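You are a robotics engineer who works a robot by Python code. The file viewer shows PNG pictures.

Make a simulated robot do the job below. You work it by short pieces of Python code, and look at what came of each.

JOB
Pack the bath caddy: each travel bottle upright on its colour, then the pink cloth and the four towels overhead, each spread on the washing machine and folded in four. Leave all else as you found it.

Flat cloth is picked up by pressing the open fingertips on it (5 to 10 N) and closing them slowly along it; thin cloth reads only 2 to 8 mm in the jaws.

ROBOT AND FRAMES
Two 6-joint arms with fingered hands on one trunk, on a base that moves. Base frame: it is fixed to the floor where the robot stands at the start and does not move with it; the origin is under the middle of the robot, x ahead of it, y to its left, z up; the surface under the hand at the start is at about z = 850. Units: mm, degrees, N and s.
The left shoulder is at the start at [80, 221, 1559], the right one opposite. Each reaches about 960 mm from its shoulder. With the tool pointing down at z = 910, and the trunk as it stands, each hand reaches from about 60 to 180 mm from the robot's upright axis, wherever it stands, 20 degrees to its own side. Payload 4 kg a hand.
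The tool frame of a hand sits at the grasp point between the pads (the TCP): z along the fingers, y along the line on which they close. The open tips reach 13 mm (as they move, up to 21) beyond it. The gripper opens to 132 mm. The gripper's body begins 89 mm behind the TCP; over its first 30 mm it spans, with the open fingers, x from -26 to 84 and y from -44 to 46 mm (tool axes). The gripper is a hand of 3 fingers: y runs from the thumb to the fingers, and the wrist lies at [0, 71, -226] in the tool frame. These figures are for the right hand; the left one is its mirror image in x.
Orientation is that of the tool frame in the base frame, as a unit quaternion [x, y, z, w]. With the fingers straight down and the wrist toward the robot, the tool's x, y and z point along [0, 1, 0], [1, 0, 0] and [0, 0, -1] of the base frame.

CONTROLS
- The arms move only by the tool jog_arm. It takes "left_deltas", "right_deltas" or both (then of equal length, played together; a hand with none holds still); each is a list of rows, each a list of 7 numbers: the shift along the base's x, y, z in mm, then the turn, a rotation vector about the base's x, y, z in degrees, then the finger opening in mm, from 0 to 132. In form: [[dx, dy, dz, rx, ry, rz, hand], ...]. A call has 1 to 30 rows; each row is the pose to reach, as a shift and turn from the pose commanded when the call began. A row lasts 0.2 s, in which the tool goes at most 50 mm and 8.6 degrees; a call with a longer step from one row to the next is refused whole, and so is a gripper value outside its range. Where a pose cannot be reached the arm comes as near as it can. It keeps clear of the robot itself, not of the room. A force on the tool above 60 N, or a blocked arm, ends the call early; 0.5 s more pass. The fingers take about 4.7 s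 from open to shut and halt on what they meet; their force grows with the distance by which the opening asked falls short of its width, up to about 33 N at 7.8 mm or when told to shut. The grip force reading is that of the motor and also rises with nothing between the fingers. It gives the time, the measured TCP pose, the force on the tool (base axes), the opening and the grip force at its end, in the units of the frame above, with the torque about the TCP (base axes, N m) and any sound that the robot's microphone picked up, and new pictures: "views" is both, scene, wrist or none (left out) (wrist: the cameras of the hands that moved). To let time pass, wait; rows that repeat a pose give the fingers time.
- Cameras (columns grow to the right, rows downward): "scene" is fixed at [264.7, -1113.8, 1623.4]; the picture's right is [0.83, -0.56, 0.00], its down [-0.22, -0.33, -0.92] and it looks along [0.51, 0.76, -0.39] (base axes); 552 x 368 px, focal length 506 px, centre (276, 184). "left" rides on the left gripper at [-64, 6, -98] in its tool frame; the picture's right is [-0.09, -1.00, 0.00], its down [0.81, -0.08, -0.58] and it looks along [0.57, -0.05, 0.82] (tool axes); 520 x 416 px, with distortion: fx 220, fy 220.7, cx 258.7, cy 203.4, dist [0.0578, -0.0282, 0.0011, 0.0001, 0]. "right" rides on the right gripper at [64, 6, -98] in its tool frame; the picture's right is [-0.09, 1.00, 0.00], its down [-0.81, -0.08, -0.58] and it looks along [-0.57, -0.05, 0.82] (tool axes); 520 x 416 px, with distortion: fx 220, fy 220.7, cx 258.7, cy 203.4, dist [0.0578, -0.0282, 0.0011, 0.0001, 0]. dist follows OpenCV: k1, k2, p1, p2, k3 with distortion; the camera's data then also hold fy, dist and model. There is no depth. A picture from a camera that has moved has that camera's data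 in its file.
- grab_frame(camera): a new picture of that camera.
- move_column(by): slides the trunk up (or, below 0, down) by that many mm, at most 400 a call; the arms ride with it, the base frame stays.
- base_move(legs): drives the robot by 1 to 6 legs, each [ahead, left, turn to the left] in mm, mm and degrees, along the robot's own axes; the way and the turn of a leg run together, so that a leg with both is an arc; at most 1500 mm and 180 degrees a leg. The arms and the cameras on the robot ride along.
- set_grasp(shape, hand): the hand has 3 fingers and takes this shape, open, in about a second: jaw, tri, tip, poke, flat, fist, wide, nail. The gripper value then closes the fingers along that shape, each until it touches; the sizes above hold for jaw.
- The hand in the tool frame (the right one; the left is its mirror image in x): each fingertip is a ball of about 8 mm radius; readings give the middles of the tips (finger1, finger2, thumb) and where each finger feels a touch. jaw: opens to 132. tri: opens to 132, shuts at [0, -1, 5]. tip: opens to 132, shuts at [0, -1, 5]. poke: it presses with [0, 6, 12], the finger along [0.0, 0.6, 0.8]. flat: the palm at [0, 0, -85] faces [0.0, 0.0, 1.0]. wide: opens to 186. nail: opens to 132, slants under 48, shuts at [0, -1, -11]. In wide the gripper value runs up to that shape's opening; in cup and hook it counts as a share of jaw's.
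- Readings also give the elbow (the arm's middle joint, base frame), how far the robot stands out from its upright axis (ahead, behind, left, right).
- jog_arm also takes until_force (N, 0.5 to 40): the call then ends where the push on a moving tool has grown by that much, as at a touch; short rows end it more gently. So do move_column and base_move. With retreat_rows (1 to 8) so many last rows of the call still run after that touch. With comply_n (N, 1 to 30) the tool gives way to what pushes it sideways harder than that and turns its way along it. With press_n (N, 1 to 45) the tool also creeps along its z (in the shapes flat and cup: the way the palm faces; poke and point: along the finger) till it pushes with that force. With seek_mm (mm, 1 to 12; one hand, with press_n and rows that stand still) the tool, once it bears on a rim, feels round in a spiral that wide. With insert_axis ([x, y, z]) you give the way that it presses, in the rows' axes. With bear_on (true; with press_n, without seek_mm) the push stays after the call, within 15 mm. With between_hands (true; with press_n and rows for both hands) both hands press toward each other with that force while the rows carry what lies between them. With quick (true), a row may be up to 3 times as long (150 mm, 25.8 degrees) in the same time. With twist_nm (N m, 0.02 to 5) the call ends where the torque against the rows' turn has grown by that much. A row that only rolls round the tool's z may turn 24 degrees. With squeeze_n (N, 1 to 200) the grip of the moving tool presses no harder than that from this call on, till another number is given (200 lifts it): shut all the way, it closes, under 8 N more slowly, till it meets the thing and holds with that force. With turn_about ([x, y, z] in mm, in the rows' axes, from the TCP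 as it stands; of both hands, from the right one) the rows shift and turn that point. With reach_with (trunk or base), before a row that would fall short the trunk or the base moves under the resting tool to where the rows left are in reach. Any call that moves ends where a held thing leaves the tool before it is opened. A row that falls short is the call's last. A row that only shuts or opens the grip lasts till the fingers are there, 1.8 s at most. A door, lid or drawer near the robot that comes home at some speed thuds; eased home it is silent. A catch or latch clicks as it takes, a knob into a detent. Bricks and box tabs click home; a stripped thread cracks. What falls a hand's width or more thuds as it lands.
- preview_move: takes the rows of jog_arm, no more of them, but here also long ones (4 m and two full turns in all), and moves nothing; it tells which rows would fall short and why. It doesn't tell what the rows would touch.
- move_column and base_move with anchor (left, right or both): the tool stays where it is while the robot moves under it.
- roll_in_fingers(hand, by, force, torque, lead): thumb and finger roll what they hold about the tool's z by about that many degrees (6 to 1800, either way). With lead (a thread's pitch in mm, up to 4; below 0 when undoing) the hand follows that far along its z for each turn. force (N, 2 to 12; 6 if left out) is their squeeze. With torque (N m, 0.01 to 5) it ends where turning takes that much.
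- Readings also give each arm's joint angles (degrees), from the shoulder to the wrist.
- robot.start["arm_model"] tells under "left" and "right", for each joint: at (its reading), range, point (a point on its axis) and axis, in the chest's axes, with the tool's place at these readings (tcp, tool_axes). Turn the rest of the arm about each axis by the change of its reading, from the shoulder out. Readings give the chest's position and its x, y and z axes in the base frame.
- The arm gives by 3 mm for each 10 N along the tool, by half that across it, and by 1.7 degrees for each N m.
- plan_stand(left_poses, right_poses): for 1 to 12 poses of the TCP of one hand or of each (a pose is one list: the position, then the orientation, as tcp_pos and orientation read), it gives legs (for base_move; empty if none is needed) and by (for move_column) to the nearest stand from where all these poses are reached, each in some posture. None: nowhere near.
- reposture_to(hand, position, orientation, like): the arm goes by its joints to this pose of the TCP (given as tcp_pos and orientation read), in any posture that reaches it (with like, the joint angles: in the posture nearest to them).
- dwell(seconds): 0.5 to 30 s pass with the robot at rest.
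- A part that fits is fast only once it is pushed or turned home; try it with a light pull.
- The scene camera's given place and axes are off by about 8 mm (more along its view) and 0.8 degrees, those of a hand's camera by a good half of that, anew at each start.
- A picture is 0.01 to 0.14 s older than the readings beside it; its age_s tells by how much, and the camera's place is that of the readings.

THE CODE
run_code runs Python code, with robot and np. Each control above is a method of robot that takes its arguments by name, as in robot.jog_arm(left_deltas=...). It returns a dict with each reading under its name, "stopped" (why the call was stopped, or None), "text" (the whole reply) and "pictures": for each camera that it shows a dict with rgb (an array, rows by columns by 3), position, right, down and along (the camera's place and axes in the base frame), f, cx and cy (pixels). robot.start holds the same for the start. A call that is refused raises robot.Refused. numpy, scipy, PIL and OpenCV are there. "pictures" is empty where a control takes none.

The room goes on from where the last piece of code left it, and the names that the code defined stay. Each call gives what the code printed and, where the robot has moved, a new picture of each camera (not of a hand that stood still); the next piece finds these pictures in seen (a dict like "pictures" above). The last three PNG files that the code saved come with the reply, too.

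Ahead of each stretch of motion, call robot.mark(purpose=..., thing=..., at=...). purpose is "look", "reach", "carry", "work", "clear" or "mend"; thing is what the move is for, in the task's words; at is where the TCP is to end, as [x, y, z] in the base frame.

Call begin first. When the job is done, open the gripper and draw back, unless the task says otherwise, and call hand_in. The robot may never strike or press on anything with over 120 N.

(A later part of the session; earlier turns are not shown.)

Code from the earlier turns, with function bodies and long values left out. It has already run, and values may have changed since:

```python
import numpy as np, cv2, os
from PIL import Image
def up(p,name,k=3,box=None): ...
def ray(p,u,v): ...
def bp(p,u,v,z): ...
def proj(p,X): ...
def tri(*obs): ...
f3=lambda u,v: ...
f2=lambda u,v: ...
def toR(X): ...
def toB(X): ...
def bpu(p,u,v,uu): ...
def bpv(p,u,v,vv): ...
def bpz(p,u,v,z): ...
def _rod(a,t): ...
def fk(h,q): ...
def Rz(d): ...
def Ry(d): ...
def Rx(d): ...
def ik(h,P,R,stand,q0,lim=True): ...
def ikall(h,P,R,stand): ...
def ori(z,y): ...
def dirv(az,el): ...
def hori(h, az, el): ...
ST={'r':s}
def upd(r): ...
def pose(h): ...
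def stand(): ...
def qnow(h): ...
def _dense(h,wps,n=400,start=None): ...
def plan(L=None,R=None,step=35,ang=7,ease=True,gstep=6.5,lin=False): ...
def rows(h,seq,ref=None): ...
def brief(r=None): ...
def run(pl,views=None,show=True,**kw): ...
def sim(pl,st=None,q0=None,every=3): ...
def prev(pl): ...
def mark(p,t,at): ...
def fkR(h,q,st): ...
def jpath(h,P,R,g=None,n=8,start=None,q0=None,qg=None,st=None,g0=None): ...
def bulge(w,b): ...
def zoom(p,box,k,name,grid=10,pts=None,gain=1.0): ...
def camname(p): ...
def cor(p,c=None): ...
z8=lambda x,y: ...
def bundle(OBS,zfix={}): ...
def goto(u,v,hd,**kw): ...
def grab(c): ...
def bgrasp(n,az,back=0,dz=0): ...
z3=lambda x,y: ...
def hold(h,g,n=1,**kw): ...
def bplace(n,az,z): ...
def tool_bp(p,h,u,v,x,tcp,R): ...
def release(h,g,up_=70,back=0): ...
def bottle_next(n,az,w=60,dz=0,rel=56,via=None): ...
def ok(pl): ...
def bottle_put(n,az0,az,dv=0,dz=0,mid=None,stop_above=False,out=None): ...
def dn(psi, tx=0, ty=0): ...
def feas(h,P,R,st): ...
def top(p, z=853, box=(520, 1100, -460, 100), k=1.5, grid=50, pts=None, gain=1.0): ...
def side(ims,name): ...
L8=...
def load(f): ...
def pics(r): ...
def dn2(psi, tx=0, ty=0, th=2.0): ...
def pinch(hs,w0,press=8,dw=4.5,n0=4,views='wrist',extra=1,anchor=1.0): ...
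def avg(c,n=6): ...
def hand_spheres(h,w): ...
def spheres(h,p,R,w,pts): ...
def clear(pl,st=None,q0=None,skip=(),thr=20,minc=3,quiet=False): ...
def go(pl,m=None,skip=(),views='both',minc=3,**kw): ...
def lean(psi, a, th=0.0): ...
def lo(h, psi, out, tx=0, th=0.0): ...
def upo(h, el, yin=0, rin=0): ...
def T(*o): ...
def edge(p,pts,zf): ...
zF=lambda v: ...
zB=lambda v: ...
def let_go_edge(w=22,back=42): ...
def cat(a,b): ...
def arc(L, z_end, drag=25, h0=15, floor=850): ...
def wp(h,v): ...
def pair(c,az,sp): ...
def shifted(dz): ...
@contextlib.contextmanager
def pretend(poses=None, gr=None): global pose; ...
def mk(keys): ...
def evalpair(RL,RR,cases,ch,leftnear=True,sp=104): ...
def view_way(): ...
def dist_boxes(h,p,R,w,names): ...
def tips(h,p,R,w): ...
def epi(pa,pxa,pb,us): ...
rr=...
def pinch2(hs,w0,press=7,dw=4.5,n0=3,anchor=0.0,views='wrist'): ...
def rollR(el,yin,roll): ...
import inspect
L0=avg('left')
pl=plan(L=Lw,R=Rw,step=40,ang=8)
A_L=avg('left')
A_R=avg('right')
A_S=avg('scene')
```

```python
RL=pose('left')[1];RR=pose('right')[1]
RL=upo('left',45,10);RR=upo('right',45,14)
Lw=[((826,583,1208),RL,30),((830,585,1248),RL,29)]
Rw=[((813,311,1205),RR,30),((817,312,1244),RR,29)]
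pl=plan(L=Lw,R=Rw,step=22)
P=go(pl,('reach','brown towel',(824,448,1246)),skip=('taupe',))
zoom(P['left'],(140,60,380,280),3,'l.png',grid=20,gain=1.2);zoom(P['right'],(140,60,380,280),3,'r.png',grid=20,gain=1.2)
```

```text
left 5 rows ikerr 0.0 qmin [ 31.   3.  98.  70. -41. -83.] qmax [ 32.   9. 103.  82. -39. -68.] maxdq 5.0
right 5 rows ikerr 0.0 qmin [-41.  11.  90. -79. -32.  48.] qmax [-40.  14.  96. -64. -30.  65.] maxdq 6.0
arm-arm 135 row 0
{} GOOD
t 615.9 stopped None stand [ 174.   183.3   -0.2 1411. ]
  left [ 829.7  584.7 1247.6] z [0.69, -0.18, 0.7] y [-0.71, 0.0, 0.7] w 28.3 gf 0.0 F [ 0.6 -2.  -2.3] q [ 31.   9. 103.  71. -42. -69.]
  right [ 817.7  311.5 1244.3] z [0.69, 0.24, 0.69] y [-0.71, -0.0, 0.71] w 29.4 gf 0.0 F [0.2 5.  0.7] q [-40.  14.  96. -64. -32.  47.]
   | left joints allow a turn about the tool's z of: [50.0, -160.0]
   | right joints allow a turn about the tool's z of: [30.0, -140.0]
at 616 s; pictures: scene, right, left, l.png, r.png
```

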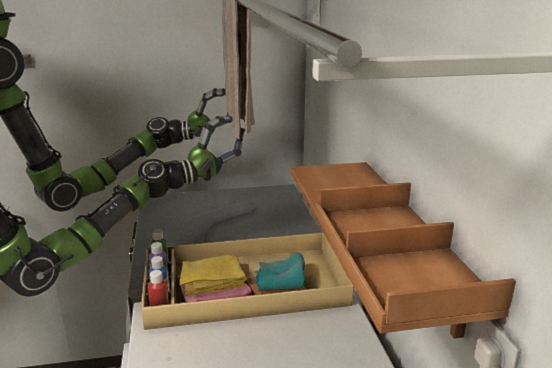

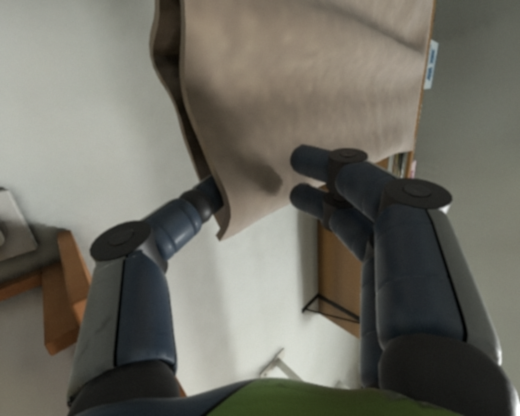

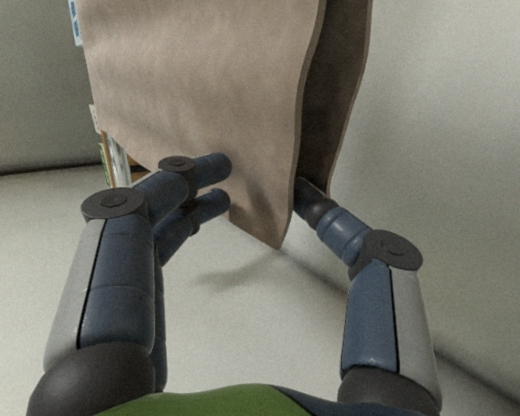

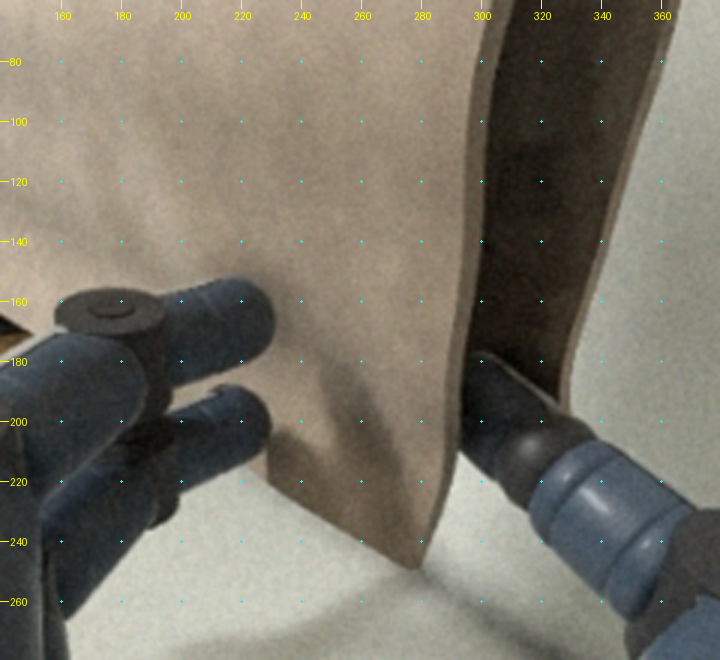

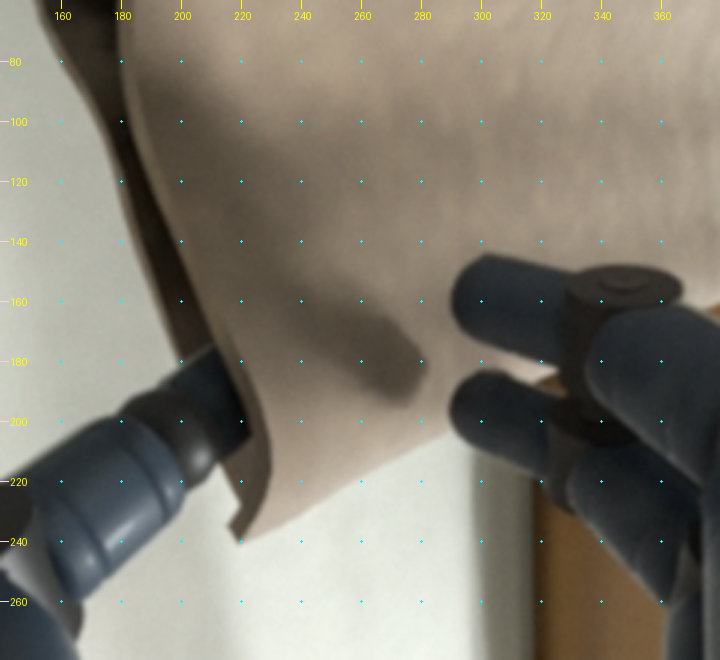

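```python
print('L',T((A_L,239,201),(P['left'],278,250)),'R',T((A_R,276,192),(P['right'],219,241)))
mark('reach','brown towel',(824,448,1246))
r=hold(['left','right'],0,2,squeeze_n=200,views='wrist');brief(r);P=pics(r)
zoom(P['left'],(140,60,380,280),3,'l.png',grid=20,gain=1.2);zoom(P['right'],(140,60,380,280),3,'r.png',grid=20,gain=1.2)
```

```text
L (array([ 830.7,  611. , 1227.8]), [0.1, 0.1]) R (array([ 821.3,  290.2, 1215.2]), [0.1, 0.1])
t 618.2 stopped None stand [ 174.   183.3   -0.2 1411. ]
  left [ 829.6  584.7 1247.5] z [0.69, -0.18, 0.7] y [-0.71, 0.0, 0.7] w 0.0 gf 32.7 F [ 0.7 -2.  -2.7] q [ 31.   9. 103.  71. -42. -69.]
  right [ 817.6  311.5 1244.2] z [0.69, 0.24, 0.69] y [-0.71, -0.0, 0.71] w 0.0 gf 32.7 F [0.3 5.6 0.9] q [-40.  14.  96. -64. -32.  47.]
   | left joints allow a turn about the tool's z of: [50.0, -160.0]
   | right joints allow a turn about the tool's z of: [30.0, -140.0]
at 618 s; pictures: scene, right, left, l.png, r.png
```

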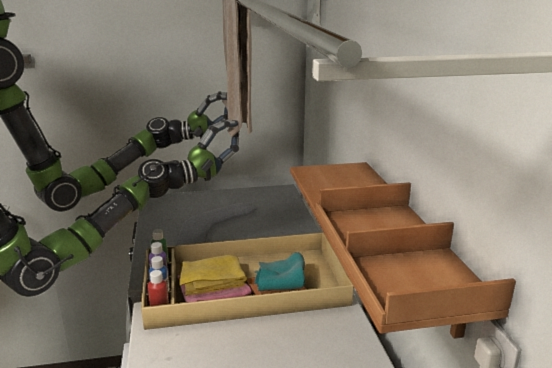

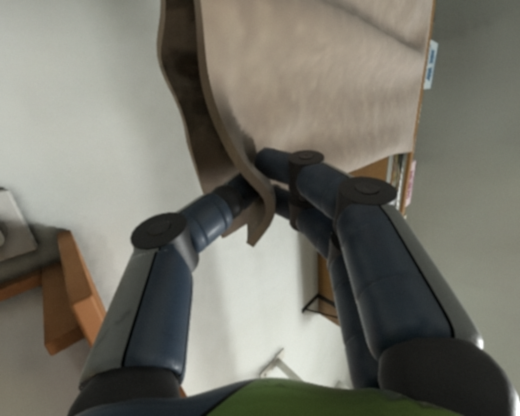

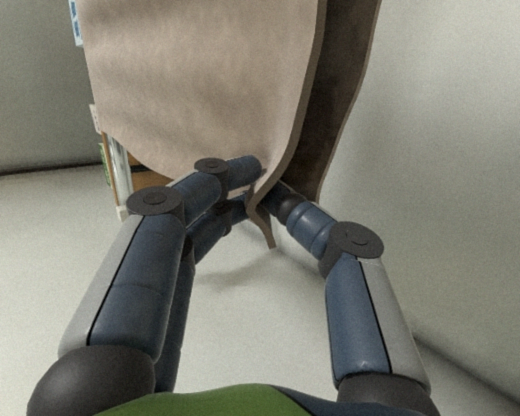

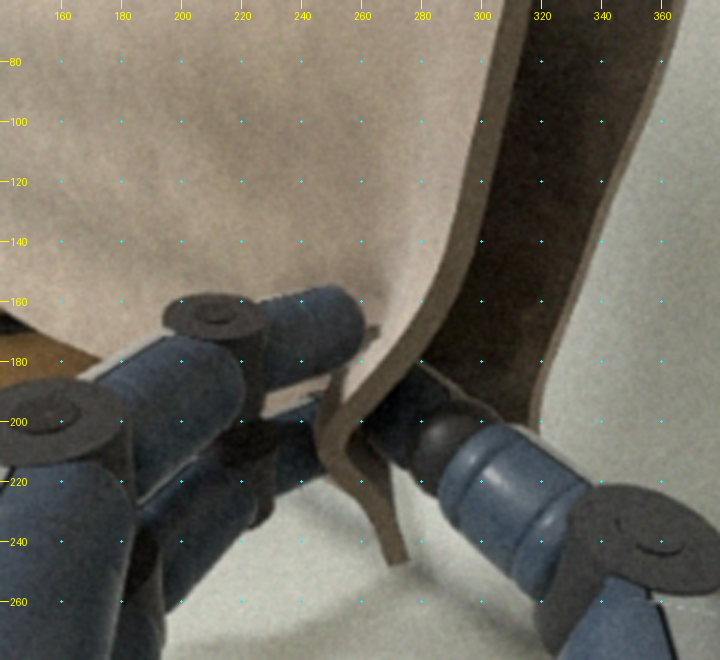

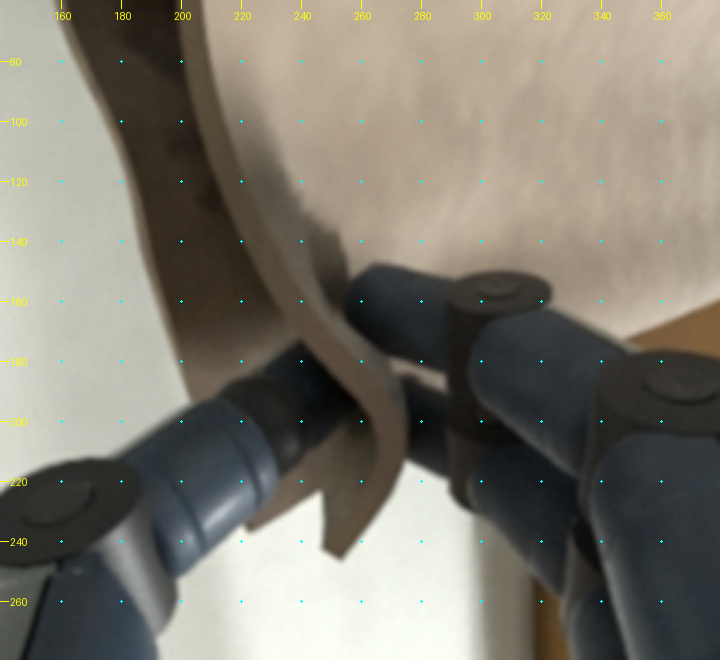

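```python
import linecache
fn=[f.__code__.co_filename for f in (plan,go,pinch2,let_go_edge,arc,pretend)]
print(fn)
cur=inspect.currentframe().f_code.co_filename;print(cur)
```

```text
code201
at 618 s; pictures: none, as the robot has not moved
```

```python
out=''
for i in range(70,165):
    s=''.join(linecache.getlines('code%d'%i))
    if ('mark(' in s or 'go(' in s or 'goto(' in s) and 'yellow' in s:
        out+='#--- %d\n'%i+s
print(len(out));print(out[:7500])
```

```text
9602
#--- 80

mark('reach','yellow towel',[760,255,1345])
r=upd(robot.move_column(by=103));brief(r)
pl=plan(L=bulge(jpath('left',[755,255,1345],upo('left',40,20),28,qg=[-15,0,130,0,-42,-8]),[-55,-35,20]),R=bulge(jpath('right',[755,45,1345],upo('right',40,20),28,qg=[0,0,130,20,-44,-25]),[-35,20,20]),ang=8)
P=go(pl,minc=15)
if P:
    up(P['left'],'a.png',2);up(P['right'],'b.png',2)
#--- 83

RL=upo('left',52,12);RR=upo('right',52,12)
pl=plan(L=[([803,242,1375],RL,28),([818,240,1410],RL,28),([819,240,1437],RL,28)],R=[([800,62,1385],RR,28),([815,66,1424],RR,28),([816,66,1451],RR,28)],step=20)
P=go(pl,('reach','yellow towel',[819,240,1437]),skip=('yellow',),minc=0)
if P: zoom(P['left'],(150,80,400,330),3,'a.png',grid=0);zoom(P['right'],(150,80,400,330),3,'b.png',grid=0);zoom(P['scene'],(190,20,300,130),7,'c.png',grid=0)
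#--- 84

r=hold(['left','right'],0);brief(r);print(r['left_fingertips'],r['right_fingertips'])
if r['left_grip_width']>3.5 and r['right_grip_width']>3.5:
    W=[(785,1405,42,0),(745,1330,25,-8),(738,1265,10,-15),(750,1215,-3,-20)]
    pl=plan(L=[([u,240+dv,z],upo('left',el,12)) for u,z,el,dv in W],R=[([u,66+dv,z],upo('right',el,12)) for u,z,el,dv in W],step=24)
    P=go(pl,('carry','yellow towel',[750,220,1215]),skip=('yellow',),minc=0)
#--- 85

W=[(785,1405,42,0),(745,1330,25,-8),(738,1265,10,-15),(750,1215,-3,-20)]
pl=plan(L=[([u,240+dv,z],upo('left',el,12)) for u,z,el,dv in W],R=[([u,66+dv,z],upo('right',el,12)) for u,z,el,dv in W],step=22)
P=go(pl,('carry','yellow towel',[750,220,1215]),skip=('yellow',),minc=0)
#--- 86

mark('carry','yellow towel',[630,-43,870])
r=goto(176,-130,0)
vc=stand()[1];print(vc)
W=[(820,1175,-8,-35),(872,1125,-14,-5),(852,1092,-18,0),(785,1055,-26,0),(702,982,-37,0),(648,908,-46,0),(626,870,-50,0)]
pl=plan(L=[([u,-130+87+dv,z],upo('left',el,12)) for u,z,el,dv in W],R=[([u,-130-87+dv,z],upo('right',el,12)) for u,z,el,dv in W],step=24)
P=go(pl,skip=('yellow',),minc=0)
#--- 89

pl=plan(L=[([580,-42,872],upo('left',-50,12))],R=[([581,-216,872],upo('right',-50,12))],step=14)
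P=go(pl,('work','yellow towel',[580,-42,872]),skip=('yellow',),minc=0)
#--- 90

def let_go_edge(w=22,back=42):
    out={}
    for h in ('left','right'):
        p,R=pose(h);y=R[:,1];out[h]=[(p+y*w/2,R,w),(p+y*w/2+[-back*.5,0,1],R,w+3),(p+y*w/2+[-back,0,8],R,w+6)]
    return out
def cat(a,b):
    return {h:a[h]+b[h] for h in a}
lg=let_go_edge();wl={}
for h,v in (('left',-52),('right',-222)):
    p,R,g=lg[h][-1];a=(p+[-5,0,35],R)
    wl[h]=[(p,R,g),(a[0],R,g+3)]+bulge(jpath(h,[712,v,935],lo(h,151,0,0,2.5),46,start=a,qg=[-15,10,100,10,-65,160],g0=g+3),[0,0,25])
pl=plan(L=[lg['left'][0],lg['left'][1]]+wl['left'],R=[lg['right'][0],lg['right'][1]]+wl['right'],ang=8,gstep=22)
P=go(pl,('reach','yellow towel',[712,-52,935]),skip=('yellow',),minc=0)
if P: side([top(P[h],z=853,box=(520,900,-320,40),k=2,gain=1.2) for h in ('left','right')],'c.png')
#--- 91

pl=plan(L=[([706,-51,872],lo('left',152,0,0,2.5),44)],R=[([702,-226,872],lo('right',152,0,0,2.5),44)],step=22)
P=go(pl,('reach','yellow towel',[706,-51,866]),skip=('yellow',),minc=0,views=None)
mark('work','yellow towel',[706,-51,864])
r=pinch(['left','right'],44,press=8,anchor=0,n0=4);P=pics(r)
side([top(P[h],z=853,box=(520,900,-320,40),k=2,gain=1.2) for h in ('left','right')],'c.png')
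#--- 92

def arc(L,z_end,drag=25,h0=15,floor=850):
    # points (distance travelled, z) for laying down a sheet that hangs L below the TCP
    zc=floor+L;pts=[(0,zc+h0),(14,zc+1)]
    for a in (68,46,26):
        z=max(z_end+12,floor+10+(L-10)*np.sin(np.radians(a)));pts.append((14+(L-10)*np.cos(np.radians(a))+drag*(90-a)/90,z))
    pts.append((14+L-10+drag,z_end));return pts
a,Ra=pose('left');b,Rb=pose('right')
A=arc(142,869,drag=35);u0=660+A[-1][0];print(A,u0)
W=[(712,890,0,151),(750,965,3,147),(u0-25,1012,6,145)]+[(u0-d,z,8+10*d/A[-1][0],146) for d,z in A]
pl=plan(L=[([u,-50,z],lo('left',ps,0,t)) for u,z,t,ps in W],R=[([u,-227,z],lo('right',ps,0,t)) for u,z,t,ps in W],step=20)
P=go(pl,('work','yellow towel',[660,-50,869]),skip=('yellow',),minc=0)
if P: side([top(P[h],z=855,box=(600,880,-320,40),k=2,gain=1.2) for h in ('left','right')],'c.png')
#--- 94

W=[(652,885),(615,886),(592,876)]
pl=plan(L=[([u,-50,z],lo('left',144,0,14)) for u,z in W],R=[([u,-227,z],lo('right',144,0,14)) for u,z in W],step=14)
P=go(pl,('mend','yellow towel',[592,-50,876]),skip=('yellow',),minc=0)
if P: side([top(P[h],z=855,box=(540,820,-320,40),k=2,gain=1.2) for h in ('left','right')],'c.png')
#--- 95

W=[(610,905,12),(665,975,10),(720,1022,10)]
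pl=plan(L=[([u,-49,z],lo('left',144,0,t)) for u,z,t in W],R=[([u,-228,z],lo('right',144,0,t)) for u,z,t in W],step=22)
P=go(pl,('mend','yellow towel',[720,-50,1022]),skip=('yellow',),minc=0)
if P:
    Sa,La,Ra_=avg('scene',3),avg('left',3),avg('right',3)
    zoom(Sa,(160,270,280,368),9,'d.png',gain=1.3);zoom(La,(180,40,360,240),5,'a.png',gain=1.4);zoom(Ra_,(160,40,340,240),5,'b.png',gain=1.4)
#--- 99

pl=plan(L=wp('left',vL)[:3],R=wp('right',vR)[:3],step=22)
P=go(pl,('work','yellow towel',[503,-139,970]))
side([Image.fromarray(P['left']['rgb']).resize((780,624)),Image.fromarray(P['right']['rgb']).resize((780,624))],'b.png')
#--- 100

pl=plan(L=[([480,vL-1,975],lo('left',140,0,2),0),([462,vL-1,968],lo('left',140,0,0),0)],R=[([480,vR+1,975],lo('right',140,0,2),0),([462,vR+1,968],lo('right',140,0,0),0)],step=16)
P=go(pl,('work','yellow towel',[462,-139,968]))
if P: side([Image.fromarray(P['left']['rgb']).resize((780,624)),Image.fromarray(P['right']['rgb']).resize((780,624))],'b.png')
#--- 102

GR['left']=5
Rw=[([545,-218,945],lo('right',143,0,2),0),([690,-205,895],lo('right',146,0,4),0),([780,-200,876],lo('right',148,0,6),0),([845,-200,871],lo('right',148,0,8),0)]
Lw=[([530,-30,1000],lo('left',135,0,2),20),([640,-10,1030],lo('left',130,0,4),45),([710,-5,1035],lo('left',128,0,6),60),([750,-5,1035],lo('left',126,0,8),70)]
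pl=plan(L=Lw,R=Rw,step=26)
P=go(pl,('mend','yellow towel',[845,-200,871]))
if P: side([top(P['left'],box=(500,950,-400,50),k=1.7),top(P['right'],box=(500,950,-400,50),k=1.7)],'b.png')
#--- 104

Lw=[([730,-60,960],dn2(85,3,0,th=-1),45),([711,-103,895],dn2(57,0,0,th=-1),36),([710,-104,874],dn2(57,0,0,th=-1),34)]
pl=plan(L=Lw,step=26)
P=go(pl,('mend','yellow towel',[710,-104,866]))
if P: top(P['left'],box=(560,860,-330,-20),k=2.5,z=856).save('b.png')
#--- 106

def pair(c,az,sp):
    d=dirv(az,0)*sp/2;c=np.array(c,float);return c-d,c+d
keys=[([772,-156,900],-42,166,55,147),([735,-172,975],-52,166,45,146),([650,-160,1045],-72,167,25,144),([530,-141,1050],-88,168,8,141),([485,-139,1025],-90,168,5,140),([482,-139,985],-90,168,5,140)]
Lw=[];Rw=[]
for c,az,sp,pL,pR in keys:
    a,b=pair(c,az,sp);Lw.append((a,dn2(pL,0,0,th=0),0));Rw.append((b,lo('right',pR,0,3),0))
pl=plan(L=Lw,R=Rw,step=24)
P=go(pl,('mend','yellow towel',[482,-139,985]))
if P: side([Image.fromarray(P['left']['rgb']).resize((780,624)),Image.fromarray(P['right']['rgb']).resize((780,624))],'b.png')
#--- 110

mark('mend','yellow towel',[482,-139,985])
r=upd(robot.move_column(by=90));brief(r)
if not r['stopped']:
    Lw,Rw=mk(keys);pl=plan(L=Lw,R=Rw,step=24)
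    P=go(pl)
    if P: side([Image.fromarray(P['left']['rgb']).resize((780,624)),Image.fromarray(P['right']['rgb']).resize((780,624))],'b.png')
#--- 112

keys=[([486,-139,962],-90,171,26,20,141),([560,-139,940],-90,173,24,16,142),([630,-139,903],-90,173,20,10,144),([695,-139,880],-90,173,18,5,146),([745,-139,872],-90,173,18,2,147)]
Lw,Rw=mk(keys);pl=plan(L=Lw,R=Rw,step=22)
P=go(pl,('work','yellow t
at 618 s; pictures: none, as the robot has not moved
```

```python
print(out[7500:15000])
```

```text
owel',[745,-139,872]))
if P: side([top(P['left'],box=(520,820,-320,30),k=2.2),top(P['right'],box=(520,820,-320,30),k=2.2)],'b.png')
#--- 113

pL,RL=pose('left');pR,RR=pose('right')
mark('clear','yellow towel',[745,-139,900])
Lw=[(pL+[0,0,1],RL,24),(pL+[0,0,14],RL,34),(pL+[-8,4,45],dn2(28,6,0,th=0),40),([690,-15,950],dn2(62,6,0,th=0),48),([640,5,945],dn2(90,4,0,th=0),52)]
Rw=[(pR+[0,0,1],RR,24),(pR+[0,0,14],RR,34),(pR+[-8,0,45],lo('right',140,0,3),40),([690,-222,950],lo('right',112,0,3),48),([630,-215,945],lo('right',90,0,2),52)]
pl=plan(L=Lw,R=Rw,step=26)
P=go(pl)
if P: side([top(P['left'],box=(560,790,-320,50),k=2.1),top(P['right'],box=(560,790,-320,50),k=2.1)],'b.png')
#--- 116

RL=dn2(95,12,0,th=3.2);RR=dn2(-90,-5,0,th=2.8)
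Lw=[([634,-70,945],dn2(93,8,0,th=2),46),([634,-153,945],RL,40)]
Rw=[([715,-195,945],dn2(-90,-3,0,th=2),46),([737,-153,945],RR,40)]
pl=plan(L=Lw,R=Rw,step=30)
P=go(pl,('reach','yellow towel',[685,-153,866]))
if P: side([top(P['left'],box=(560,820,-320,50),k=2.1,z=856),top(P['right'],box=(560,820,-320,50),k=2.1,z=856)],'b.png')
#--- 118

pL,RL=pose('left');pR,RR=pose('right')
pl=plan(L=[([640,-153,912],RL,0)],R=[([738,-153,912],RR,0)],step=16)
P=go(pl,('work','yellow towel',[740,-153,1005]))
if P: side([Image.fromarray(P['left']['rgb']).resize((780,624)),Image.fromarray(P['right']['rgb']).resize((780,624))],'b.png')
#--- 120

mark('carry','yellow towel',[737,250,899])
r=goto(174.6,146,0)
l=avg('left',2);r_=avg('right',2)
side([Image.fromarray(l['rgb']).resize((780,624)),Image.fromarray(r_['rgb']).resize((780,624))],'b.png')
#--- 123

pL,RL=pose('left');pR,RR=pose('right')
Lw=[(pL+[0,-2,0],RL,24),(pL+[0,-4,12],RL,32),(pL+[-2,-20,50],RL,36),([680,190,985],RL,44)]
Rw=[(pR+[0,-2,0],RR,24),(pR+[0,-4,12],RR,32),(pR+[2,-24,50],RR,36),([795,165,985],RR,44)]
GR['left']=GR['right']=10
pl=plan(L=Lw,R=Rw,step=26)
P=go(pl,('clear','yellow towel',[737,180,985]),skip=('pink',))
if P: side([top(P['left'],box=(600,880,40,330),k=2.5,z=895),top(P['right'],box=(600,880,40,330),k=2.5,z=895)],'b.png');zoom(avg('scene',4),(150,210,280,320),8,'a.png',grid=10,gain=1.3)
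at 618 s; pictures: none, as the robot has not moved
```

```python
out=''
for i in range(122,166):
    s=''.join(linecache.getlines('code%d'%i))
    if ('mark(' in s or 'go(' in s or 'goto(' in s) and 'orange' in s:
        out+='#--- %d\n'%i+s
print(len(out));print(out[:7500])
```

```text
8467
#--- 126

mark('reach','orange towel',[960,-125,1200])
r=goto(174,-125,0)
P=go(view_way())
l=avg('left',4);r_=avg('right',4);V1=(l,r_)
side([top(l,box=(900,1160,-420,0),k=1.9,z=1185),top(r_,box=(900,1160,-420,0),k=1.9,z=1185)],'b.png')
side([Image.fromarray(l['rgb'][:260]).resize((1040,520),Image.BICUBIC)],'a.png');side([Image.fromarray(r_['rgb'][:260]).resize((1040,520),Image.BICUBIC)],'c.png')
#--- 130

RO=Rz(-8)@dn2(-90,38,0,th=0)
pl=plan(R=[([950,-160,1250],Rz(-5)@dn2(-90,45,0,th=0),42),([985,-149,1212],RO,40)],step=30)
P=go(pl,('reach','orange towel',[987,-149,1183]))
if P:
    rr=avg('right',4);tp=tips('right',np.array([987,-149,1183.]),RO,40)
    zoom(rr,(120,40,400,290),4,'a.png',grid=20,gain=1.5,pts=proj(cor(rr),toB(tp)))
#--- 132

Rw=[([984,-141,1215],RO,0),([950,-155,1275],RO,0),([890,-175,1315],Rz(-4)@dn2(-90,42,0,th=0),0)]
Lw=[([878,-30,1265],Rz(-6)@dn2(90,58,0,th=0),46),([850,0,1250],Rz(-18)@dn2(90,65,0,th=0),48),([815,-5,1225],Rz(-30)@dn2(90,72,0,th=0),50)]
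pl=plan(L=Lw,R=Rw,step=26)
P=go(pl,('carry','orange towel',[890,-175,1315]))
if P:
    l=avg('left',3);r_=avg('right',3);s=avg('scene',4)
    side([Image.fromarray(l['rgb']).resize((780,624)),Image.fromarray(r_['rgb']).resize((780,624))],'b.png');zoom(s,(270,130,430,290),6,'a.png',grid=10,gain=1.2)
#--- 136

RLg=Rz(16)@dn2(90,82,0,th=0)
Lw=[([780,-70,1212],Rz(-12)@dn2(90,78,0,th=0),52),([772,-140,1205],Rz(8)@dn2(90,82,0,th=0),54),([795,-163,1204],RLg,54)]
pl=plan(L=Lw,step=28)
P=go(pl,('reach','orange towel',[842,-149,1201]))
if P:
    l=avg('left',3);tp=tips('left',np.array([842,-149,1201.]),RLg,54)
    zoom(l,(120,0,400,260),4,'a.png',grid=20,gain=1.5,pts=proj(cor(l),toB(np.vstack([tp,FL]))))
#--- 139

Lw=[([852,-110,1228],Rz(4)@dn2(90,80,0,th=0)@Rz(25),0),([840,-76,1225],upo('left',-14,18)@Rz(-25),0),([815,-85,1130],upo('left',-22,24)@Rz(-5),0),([795,-98,1030],upo('left',-32,24),0),([765,-100,975],upo('left',-36,24),0)]
Rw=[([878,-195,1303],Rz(-2)@dn2(-90,44,0,th=0),0),([853,-197,1243],dn2(-90,46,0,th=0),0),([820,-210,1133],dn2(-90,46,0,th=0),0),([800,-224,1032],dn2(-90,44,0,th=0),0),([770,-226,977],dn2(-90,42,0,th=0),0)]
pl=plan(L=Lw,R=Rw,step=30)
print([round(np.linalg.norm(a[0]-b[0])) for a,b in zip(pl['left'],pl['right'])])
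P=go(pl,('carry','orange towel',[600,-120,872]))
if P:
    l=avg('left',2);r_=avg('right',2);s=avg('scene',3)
    side([Image.fromarray(l['rgb']).resize((780,624)),Image.fromarray(r_['rgb']).resize((780,624))],'b.png');zoom(s,(200,220,400,368),5,'a.png',grid=10,gain=1.2)
#--- 142

mark('work','orange towel',[594,-205,872])
p,R=pose('right');y=toB(R[:,1])
gs=[0,0,0,16,22,28,34,40,46,52,56]
r=upd(robot.jog_arm(right_deltas=[[*map(float,y*max(g-10,0)/2),0,0,0,float(g)] for g in gs],press_n=4));GR['right']=56;brief(r)
p,R=pose('right')
pl=plan(R=[(p+[0,0,16],R,56),([590,-225,915],dn2(-112,20,0,th=1),50),([592,-238,925],lo('right',130,0,8),44)],step=26)
P=go(pl,('reach','orange towel',[590,-240,865]))
if P:
    r_=avg('right',3);side([top(r_,box=(520,760,-330,-60),k=3,z=855,gain=1.2)],'b.png')
#--- 144

Lw=[([598,-61,915],upo('left',-46,18),0),([660,-68,1030],upo('left',-32,18),0),([770,-72,1100],upo('left',-24,18),0),([858,-72,1108],upo('left',-24,18),0)]
Rw=[([600,-221,908],dn2(-130,4,0,th=1),0),([662,-232,1026],dn2(-130,16,0,th=0),0),([770,-237,1098],dn2(-130,24,0,th=0),0),([858,-238,1106],dn2(-130,26,0,th=0),0)]
pl=plan(L=Lw,R=Rw,step=30)
P=go(pl,('work','orange towel',[858,-155,1107]))
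if P:
    time_.sleep(1.5)
    l=avg('left',2);r_=avg('right',2);s=avg('scene',3)
    side([Image.fromarray(l['rgb']).resize((780,624)),Image.fromarray(r_['rgb']).resize((780,624))],'b.png');zoom(s,(200,220,400,368),5,'a.png',grid=10,gain=1.2)
#--- 146

mark('clear','orange towel',[590,-160,940])
pL,RL=pose('left');pR,RR=pose('right');yl=RL[:,1];yr=RR[:,1]
GR['left']=GR['right']=10
Lw=[(pL+yl*7+[0,0,-2],RL,24),(pL+yl*8+[-24,10,-1],RL,27),(pL+yl*8+[-48,18,8],RL,30),([545,-62,925],upo('left',-58,12)@Rz(25),34),([570,-125,950],dn2(65,14,0,th=1),38),([582,-160,950],dn2(90,3,0,th=2.5),40)]
Rw=[(pR+yr*6+[0,0,-5],RR,22),(pR+yr*16+[0,0,-5],RR,42),(pR+yr*16+[0,0,14],RR,44),([640,-250,930],dn2(-118,3,0,th=1),44),([735,-200,955],dn2(-98,1,0,th=2),42),([772,-165,955],dn2(-90,0,0,th=2.5),40)]
pl=plan(L=Lw,R=Rw,step=30)
P=go(pl,minc=0)
if P:
    l=avg('left',2);r_=avg('right',2)
    side([top(r_,box=(520,850,-330,10),k=2.2,z=854,gain=1.1),top(l,box=(520,850,-330,10),k=2.2,z=854,gain=1.1)],'b.png')
#--- 147

RL=dn2(88,2,0,th=2.5);RR=dn2(-92,0,0,th=2.5)
pl=plan(L=[([576,-146,905],RL,37),([575,-145,871],RL,36)],R=[([761,-154,905],RR,37),([760,-153,871],RR,36)],step=24)
P=go(pl,('reach','orange towel',[667,-149,864]))
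if P: r=pinch(['left','right'],36,press=8,anchor=0,n0=4)
#--- 148

pl=plan(L=[([578,-144,905],RL,0)],R=[([760,-152,905],RR,0)],step=14)
P=go(pl,('work','orange towel',[700,-270,872]))
if P: side([Image.fromarray(P['left']['rgb']).resize((780,624)),Image.fromarray(P['right']['rgb']).resize((780,624))],'b.png');print(ST['r']['right_fingertips'])
#--- 150

GR['right']=4
pl=plan(R=[([758,-146,895],RR,40),([757,-143,872],RR,46)],step=20)
P=go(pl,('mend','orange towel',[757,-143,864]))
if P: r=pinch(['right'],46,press=8,anchor=0,n0=3)
#--- 151

RL=dn2(90,4,0,th=1);RR=dn2(-90,1,0,th=1)
pl=plan(L=[([578,-143,912],RL,0),([592,-135,965],RL,0),([615,-120,1000],RL,0)],R=[([758,-143,902],RR,0),([772,-135,963],RR,0),([795,-120,1000],RR,0)],step=18)
P=go(pl,('work','orange towel',[705,-270,872]))
if P: side([Image.fromarray(P['left']['rgb']).resize((780,624)),Image.fromarray(P['right']['rgb']).resize((780,624))],'b.png');print(ST['r']['right_fingertips'])
#--- 153

mark('clear','orange towel',[703,-240,950])
pL,RL=pose('left');pR,RR=pose('right');GR['left']=GR['right']=12
Lw=[(pL+[0,0,-1],RL,24),(pL+[0,0,4],RL,34),(pL+[-4,14,45],RL,38),([595,-170,980],dn2(90,14,0,th=0),42),([600,-70,1040],dn2(90,28,0,th=0),46)]
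Rw=[(pR+[0,0,-1],RR,24),(pR+[0,0,4],RR,34),(pR+[0,4,40],RR,40),([760,-262,945],dn2(-115,2,0,th=1),46),([703,-240,950],dn2(-148,2,0,th=2),50)]
pl=plan(L=Lw,R=Rw,step=30)
P=go(pl)
if P:
    r_=avg('right',3);side([top(r_,box=(540,860,-340,-130),k=2.6,z=858,gain=1.15)],'b.png')
for bv in (130,160,190):
    st2=(178,bv,0,stand()[3]);print(bv)
    for p,R in (([703,-240,866],dn2(-180,0,0)),([703,-240,1000],dn2(-165,5,0)),([895,20,998],dn2(-90,10,0)),([895,187,885],dn2(-90,10,0))):
        q,e,_=ik('right',np.array(p,float),R,st2,qnow('right'));print('  ',p,q.round(),round(e,1))
#--- 154

mark('reach','orange towel',[698,-245,867])
r=goto(176,165,0,anchor='right')
RR=dn2(-180,0,0,th=2.5)
pl=plan(R=[([698,-245,934],RR,52)],step=24)
P=go(pl)
if P:
    r_=avg('right',3);side([top(r_,box=(540,860,-340,-130),k=2.6,z=858,gain=1.15)],'b.png')
#--- 156

pl=plan(R=[([698,-245,930],RR,0),([698,-243,975],dn2(-178,0,0,th=1),0),([715,-215,1002],dn2(-165,2,0,th=0),0)],step=18)
P=go(pl,('work','orange towel',[715,-215,1002]))
if P:
    time_.sleep(1);r_=avg('right',2);l=avg('left',2);s=avg('scene',3)
    side([Image.fromarray(r_['rgb']).resize((780,624))],'b.png');zoom(s,(150,290,300,368),7,'a.png',grid=10,gain=1.2)
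#--- 157

RR=dn2(-90,9,0,th=0)
pl=plan(R=[([810,-130,1002],dn2(-125,7,0,th=0),0),([885,-45,998],dn2(-96,9,0,th=0),0),([900,5,996],RR,0)],step=24)
P=go(pl,('carry','orange towel',[900,190,885]))
if P:
    time_.sleep(1.5);r_=avg('right',2);s=avg('scene',4)
    side([Image.fromarray(r_['rgb']).resize((780,624))],'b.png');zoom(s,(230,240,360,350),8,'a.png',grid=10,gain=1.2)
#--- 159

p,R=pose('right');GR['
at 618 s; pictures: none, as the robot has not moved
```

```python
print(out[7500:15000])
```

```text
right']=0
pl=plan(R=[(p+[0,-16,-1],R,0)],step=9,ease=False)
r=run(pl,show=False);p,R=pose('right');GR['right']=12
pl=plan(R=[(p+[0,-3,1],R,24),(p+[0,-5,12],R,34),(p+[-8,-10,55],R,40),([850,130,985],dn2(-90,16,0,th=0),46)],step=26)
P=go(pl,('clear','orange towel',[850,130,985]))
if P:
    r_=avg('right',2);s=avg('scene',4)
    side([top(r_,box=(640,1000,40,330),k=2.4,z=876,gain=1.3)],'b.png');zoom(s,(170,220,360,330),6,'a.png',grid=10,gain=1.2)
#--- 160

BOX['orange']=([830,63,850],[967,198,884])
mark('reach','teal towel',[985,-375,1195])
r=goto(172,-165,0)
r=upd(robot.move_column(by=70))
Lw=[([720,-140,1200],dn2(90,45,0,th=0),46),([850,-185,1265],Rz(-18)@dn2(90,58,0,th=0),46)]
Rw=[([830,-270,1170],dn2(-90,42,0,th=0),44),([905,-365,1262],dn2(-90,55,0,th=0),40)]
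P=go(plan(L=Lw,R=Rw,step=40))
l=avg('left',5);r_=avg('right',5);s=avg('scene',6);V2=(l,r_,s)
zoom(l,(240,20,480,200),5,'a.png',grid=10,gain=1.3);zoom(r_,(80,0,360,210),5,'b.png',grid=10,gain=1.3)
at 618 s; pictures: none, as the robot has not moved
```

```python
def two(W,yl=10,yr=14):
    Lw=[];Rw=[]
    for w in W:
        u,v,z,el,sp=w[:5];a,b=(w[5],w[6]) if len(w)>5 else (yl,yr)
        Lw.append(([u,v+sp/2,z],upo('left',el,a),0));Rw.append(([u,v-sp/2,z],upo('right',el,b),0))
    return Lw,Rw
W=[(765,446,1268,40,271,10,14),(680,430,1350,30,270,8,18),(625,395,1500,20,270,4,22),(610,350,1660,14,270,4,24)]
Lw,Rw=two(W);pl=plan(L=Lw,R=Rw,step=36)
print(clear(pl,skip=('taupe',)),ok(pl))
print(robot.start['text'][-900:] if 'text' in robot.start else '')
print([l for l in ST['r']['text'].split('\n') if 'stands out' in l or 'trunk' in l])
```

```text
left 16 rows ikerr 70.3 qmin [  33.   -1.  107.   51. -116.  -65.] qmax [ 63.  80. 148.  94. -44.  50.] maxdq 12.0
right 16 rows ikerr 94.6 qmin [ -61.    8.   99.  -60. -116.  -24.] qmax [-41.  63. 148. -37. -35.  44.] maxdq 10.0
arm-arm 105 row 15
{} NOT CLEAR
left hand would fall short: row 7, 8, 9, 10, 11, 12, 13, 14, 15, 16 (row 7: joint 3 at its end (1 is at the shoulder); short by 21.0 mm and 2.0 degrees; no clear posture reaches the last pose from here; it does with the base 100.0 mm ahead and 0.0 to the left; it does with the tool turned by [-5.0, -21.0, -21.0] degrees about the base axes; with reach_with the robot looks for a place from which the rows are in reach)
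right hand would fall short: row 10, 11, 12, 13, 14, 15, 16 (row 10: joint 3 at its end (1 is at the shoulder); short by 24.0 mm and 2.0 degrees; no clear posture reaches the last pose from here; it does with the base -200.0 mm ahead and 0.0 to the left and the trunk moved by 150.0; it does with the tool turned by [5.0, -23.0, -19.0] degrees about the base axes; with reach_with the robot looks for a place from which the rows are in reach)
left fingertips at the last pose, as now bent (base frame): [[751.0, 189.0, 1667.0], [763.0, 210.0, 1666.0], [759.0, 199.0, 1655.0]]
right fingertips at the last pose, as now bent (base frame): [[649.0, -34.0, 1663.0], [649.0, -58.0, 1667.0], [651.0, -47.0, 1654.0]]
False False
, 0.0]
left_ft_torque: [0.0, 0.0, 0.0]
left_grip_width: 131.9
left_gripper_force: 0.0
left_shape: jaw
left_fingertips: [[-12.0, 73.9, 5.1], [11.7, 73.6, 5.0], [0.2, -75.3, 3.2]]
left_joint angles: [0.0, 38.5, 0.0, 37.7, 0.0, -115.9, 0.0]
left_elbow: [343.0, 221.0, 1289.0]
right_tcp_pos: [600.3, -220.9, 942.7]
right_orientation: [0.707, 0.707, -0.001, -0.001]
right_wrist_force: [0.0, 0.0, 0.0]
right_ft_torque: [0.0, 0.0, 0.0]
right_grip_width: 131.9
right_gripper_force: 0.0
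right_shape: jaw
right_fingertips: [[11.9, 73.0, 4.7], [-10.6, 74.0, 4.9], [0.0, -75.0, 4.4]]
right_joint angles: [0.0, 38.7, 0.0, 37.4, 0.0, -116.0, 0.0]
right_elbow: [343.9, -221.0, 1290.0]
trunk travel left (down, up): [-811.0, 29.0]
robot x, y, heading: [0.2, 1.1, -0.2]
stands out: [730.0, 290.0, 290.0, 290.0]
chest position: [5.6, -0.0, 1558.5]
chest axes: [[1.0, 0.0, -0.0036], [0.0, 1.0, 0.0], [0.0036, 0.0, 1.0]]
['trunk travel left (down, up): [-664.0, 176.0]', 'stands out: [670.0, 290.0, 500.0, 320.0]']
at 619 s; pictures: scene
```

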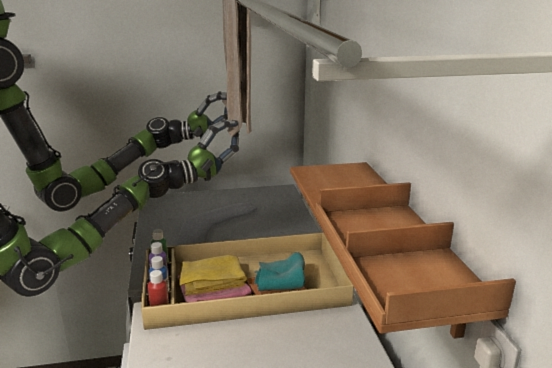

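```python
st0=(0,0,0,1587)
for dv in (0,120):
  for z in (1450,1550,1650,1720):
    s=''
    for el in (-15,0,15,30):
        best=None
        for yin in (10,25,40):
            for u in range(340,700,20):
                e=0
                for h,sg,q0 in (('left',1,[0,20,130,0,-60,0]),('right',-1,[0,20,130,0,-60,0])):
                    q,e1,_=ik(h,np.array([u,dv+sg*135,z]),upo(h,el,yin),st0,np.array(q0,float));e=max(e,e1)
                    if q[2]>144 or abs(q[4])>110: e=99
                if e<1:
                    if best is None or u<best[0]: best=(u,yin)
                    break
        s+=' el%d:%s'%(el,best)
    print(dv,z,s)
# shelf edge: rays
for px in [(430,5),(420,60),(410,140)]:
    print([bpu(cor(A_R),*px,u).round().tolist() for u in (800,840,880)])
for px in [(84,5),(95,70),(112,160)]:
    print([bpu(cor(A_L),*px,u).round().tolist() for u in (800,840,880)])
```

```text
0 1450  el-15:None el0:(580, 25) el15:(540, 40) el30:(520, 40)
0 1550  el-15:None el0:None el15:(560, 40) el30:(560, 40)
0 1650  el-15:None el0:None el15:(660, 10) el30:(560, 40)
0 1720  el-15:None el0:None el15:None el30:(560, 40)
120 1450  el-15:None el0:(580, 25) el15:(540, 40) el30:(520, 25)
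120 1550  el-15:None el0:None el15:(560, 40) el30:(560, 25)
120 1650  el-15:None el0:None el15:(640, 25) el30:(560, 40)
120 1720  el-15:None el0:None el15:None el30:(560, 25)
[[800.0, 444.0, 1459.0], [840.0, 489.0, 1619.0], [880.0, 534.0, 1779.0]]
[[800.0, 390.0, 1450.0], [840.0, 411.0, 1606.0], [880.0, 431.0, 1762.0]]
[[800.0, 298.0, 1461.0], [840.0, 278.0, 1622.0], [880.0, 258.0, 1783.0]]
[[800.0, 459.0, 1460.0], [840.0, 429.0, 1620.0], [880.0, 398.0, 1780.0]]
[[800.0, 521.0, 1461.0], [840.0, 518.0, 1622.0], [880.0, 515.0, 1783.0]]
[[800.0, 632.0, 1464.0], [840.0, 678.0, 1625.0], [880.0, 724.0, 1787.0]]
at 619 s; pictures: none, as the robot has not moved
```

```python
side([top(L0,z=0,box=(-1500,700,-1000,1100),k=.45,grid=200,gain=1.2)],'b.png')
zoom(L0,(100,200,520,416),2.6,'a.png',grid=20,gain=1.2)
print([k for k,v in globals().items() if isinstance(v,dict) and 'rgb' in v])
```

```text
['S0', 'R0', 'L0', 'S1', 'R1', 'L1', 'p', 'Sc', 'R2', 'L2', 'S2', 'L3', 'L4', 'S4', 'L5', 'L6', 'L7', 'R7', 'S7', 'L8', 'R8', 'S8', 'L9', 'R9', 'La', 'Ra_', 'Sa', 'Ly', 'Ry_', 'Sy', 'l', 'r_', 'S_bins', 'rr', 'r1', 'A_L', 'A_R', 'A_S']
at 619 s; pictures: b.png, a.png
```

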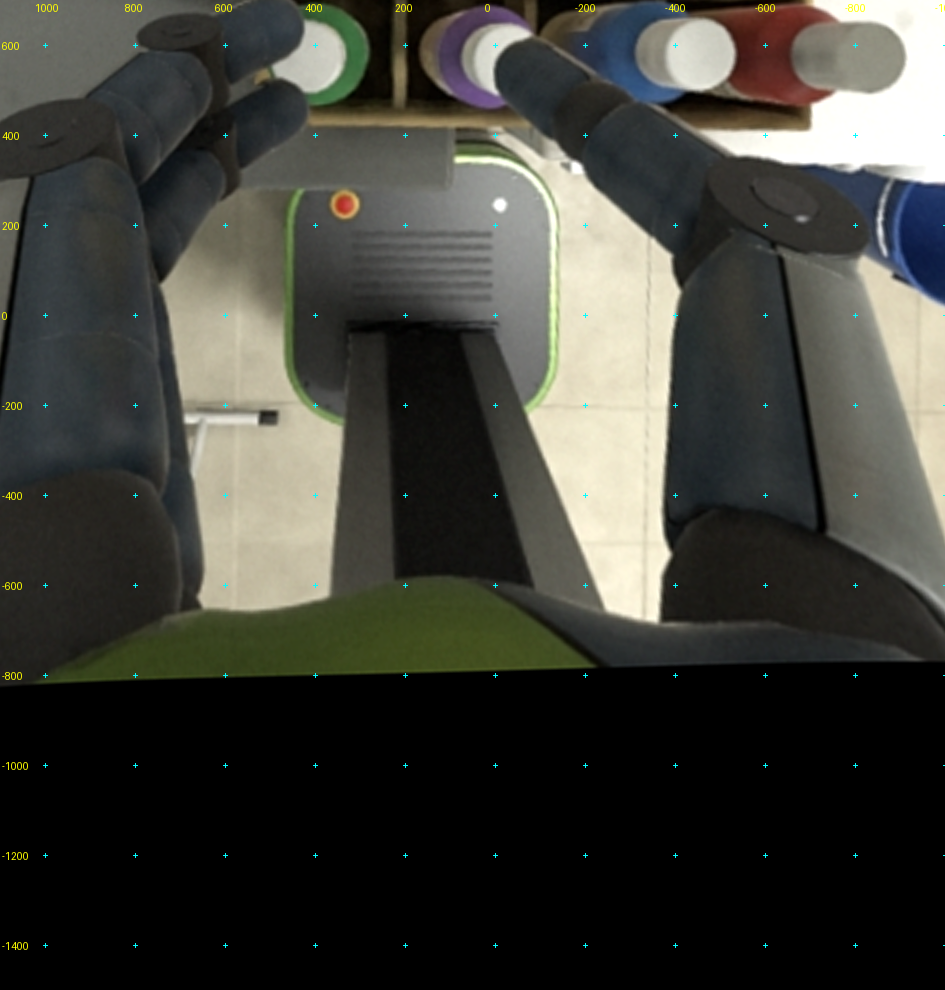

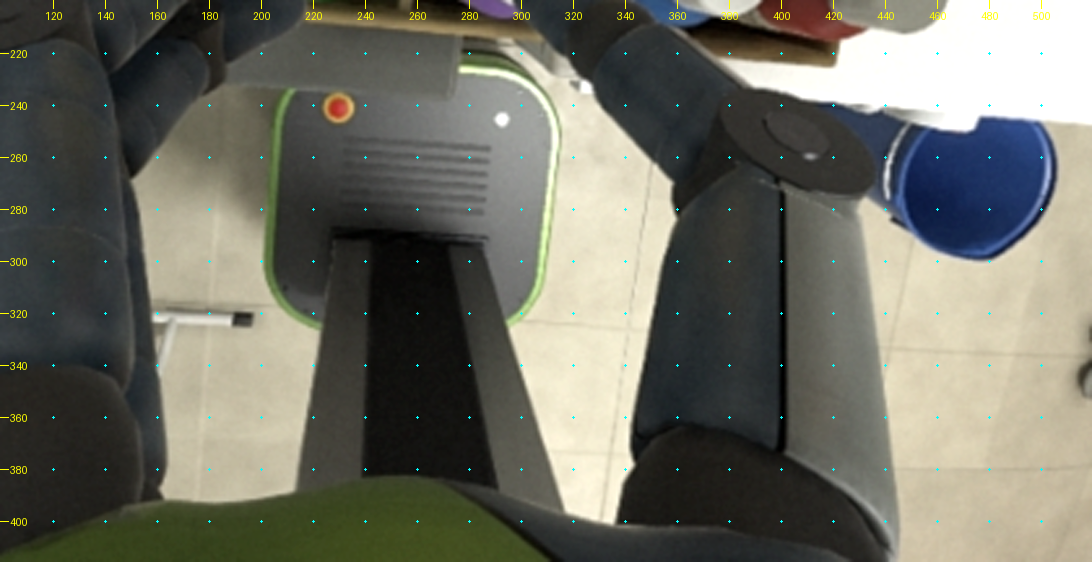

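```python
c=[]
for k,v in list(globals().items()):
    if isinstance(v,dict) and 'rgb' in v and 'dist' in v:
        a=toR(v['along']);c.append((round(float(a[0]),2),k,toR(v['position']).round().tolist(),a.round(2).tolist()))
for k,v in robot.start['pictures'].items():
    if 'dist' in v: a=toR(v['along']);c.append((round(float(a[0]),2),'start'+k,toR(v['position']).round().tolist(),a.round(2).tolist()))
c.sort();print(*c[:8],sep='\n')
ims=[Image.fromarray((globals()[k] if k in globals() else robot.start['pictures'][k[5:]])['rgb']) for _,k,_,_ in c[:6]]
side(ims[:3],'a.png');side(ims[3:],'b.png')
```

```text
(-0.58, 'L9', [756.0, -143.0, 968.0], [-0.58, -0.05, -0.82])
(-0.57, 'L8', [802.0, -129.0, 1049.0], [-0.57, -0.08, -0.82])
(-0.31, 'R0', [883.0, 133.0, 1109.0], [-0.31, 0.05, -0.95])
(-0.31, 'r_', [883.0, 133.0, 1109.0], [-0.31, 0.05, -0.95])
(-0.28, 'startleft', [493.0, 385.0, 1041.0], [-0.28, 0.5, -0.82])
(-0.26, 'rr', [1008.0, -319.0, 1300.0], [-0.26, -0.02, -0.96])
(-0.22, 'L7', [803.0, 33.0, 1029.0], [-0.22, -0.53, -0.82])
(-0.21, 'R7', [814.0, -316.0, 1028.0], [-0.21, 0.53, -0.82])
at 619 s; pictures: a.png, b.png
```

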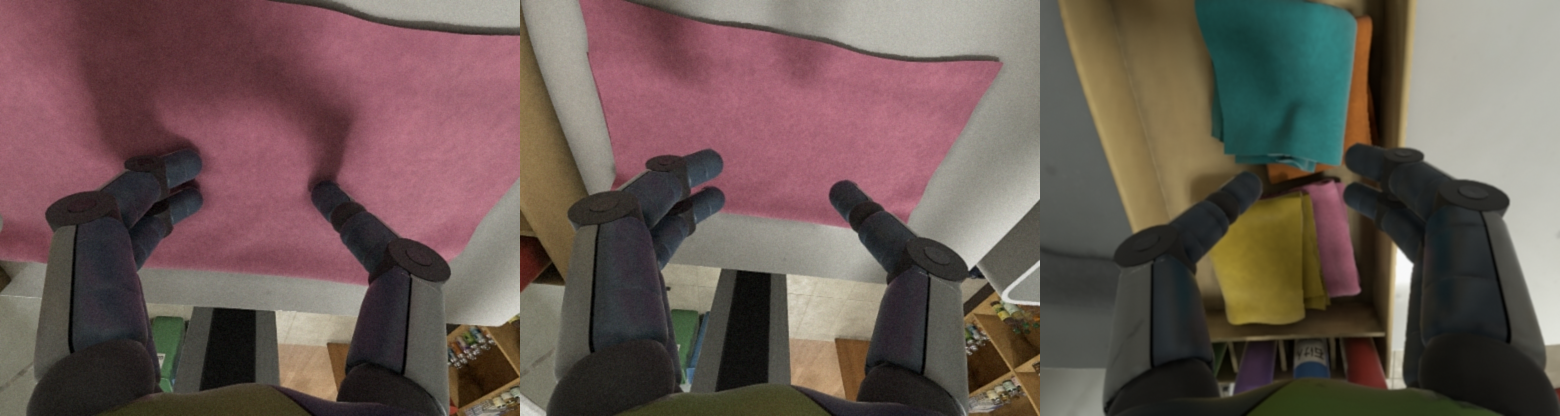

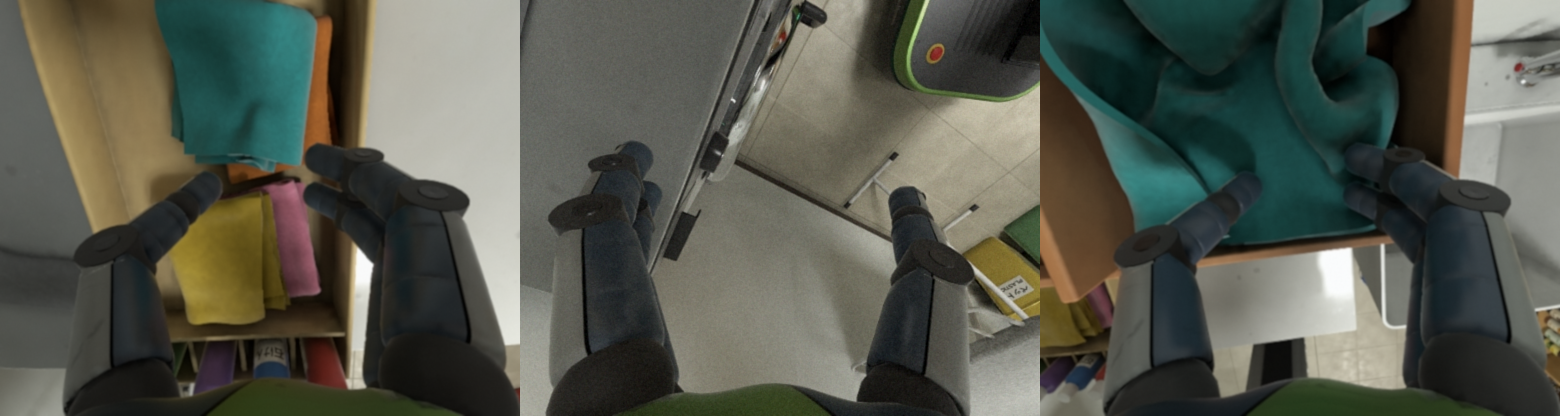

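```python
bx=(-2000,400,-1000,1100)
side([top(L8,z=0,box=bx,k=.3,grid=200,gain=1.3),top(robot.start['pictures']['left'],z=0,box=bx,k=.3,grid=200,gain=1.3)],'a.png')
side([top(rr,z=0,box=bx,k=.3,grid=200,gain=1.3),top(robot.start['pictures']['right'],z=0,box=bx,k=.3,grid=200,gain=1.3)],'b.png')
```

```text
at 619 s; pictures: a.png, b.png
```

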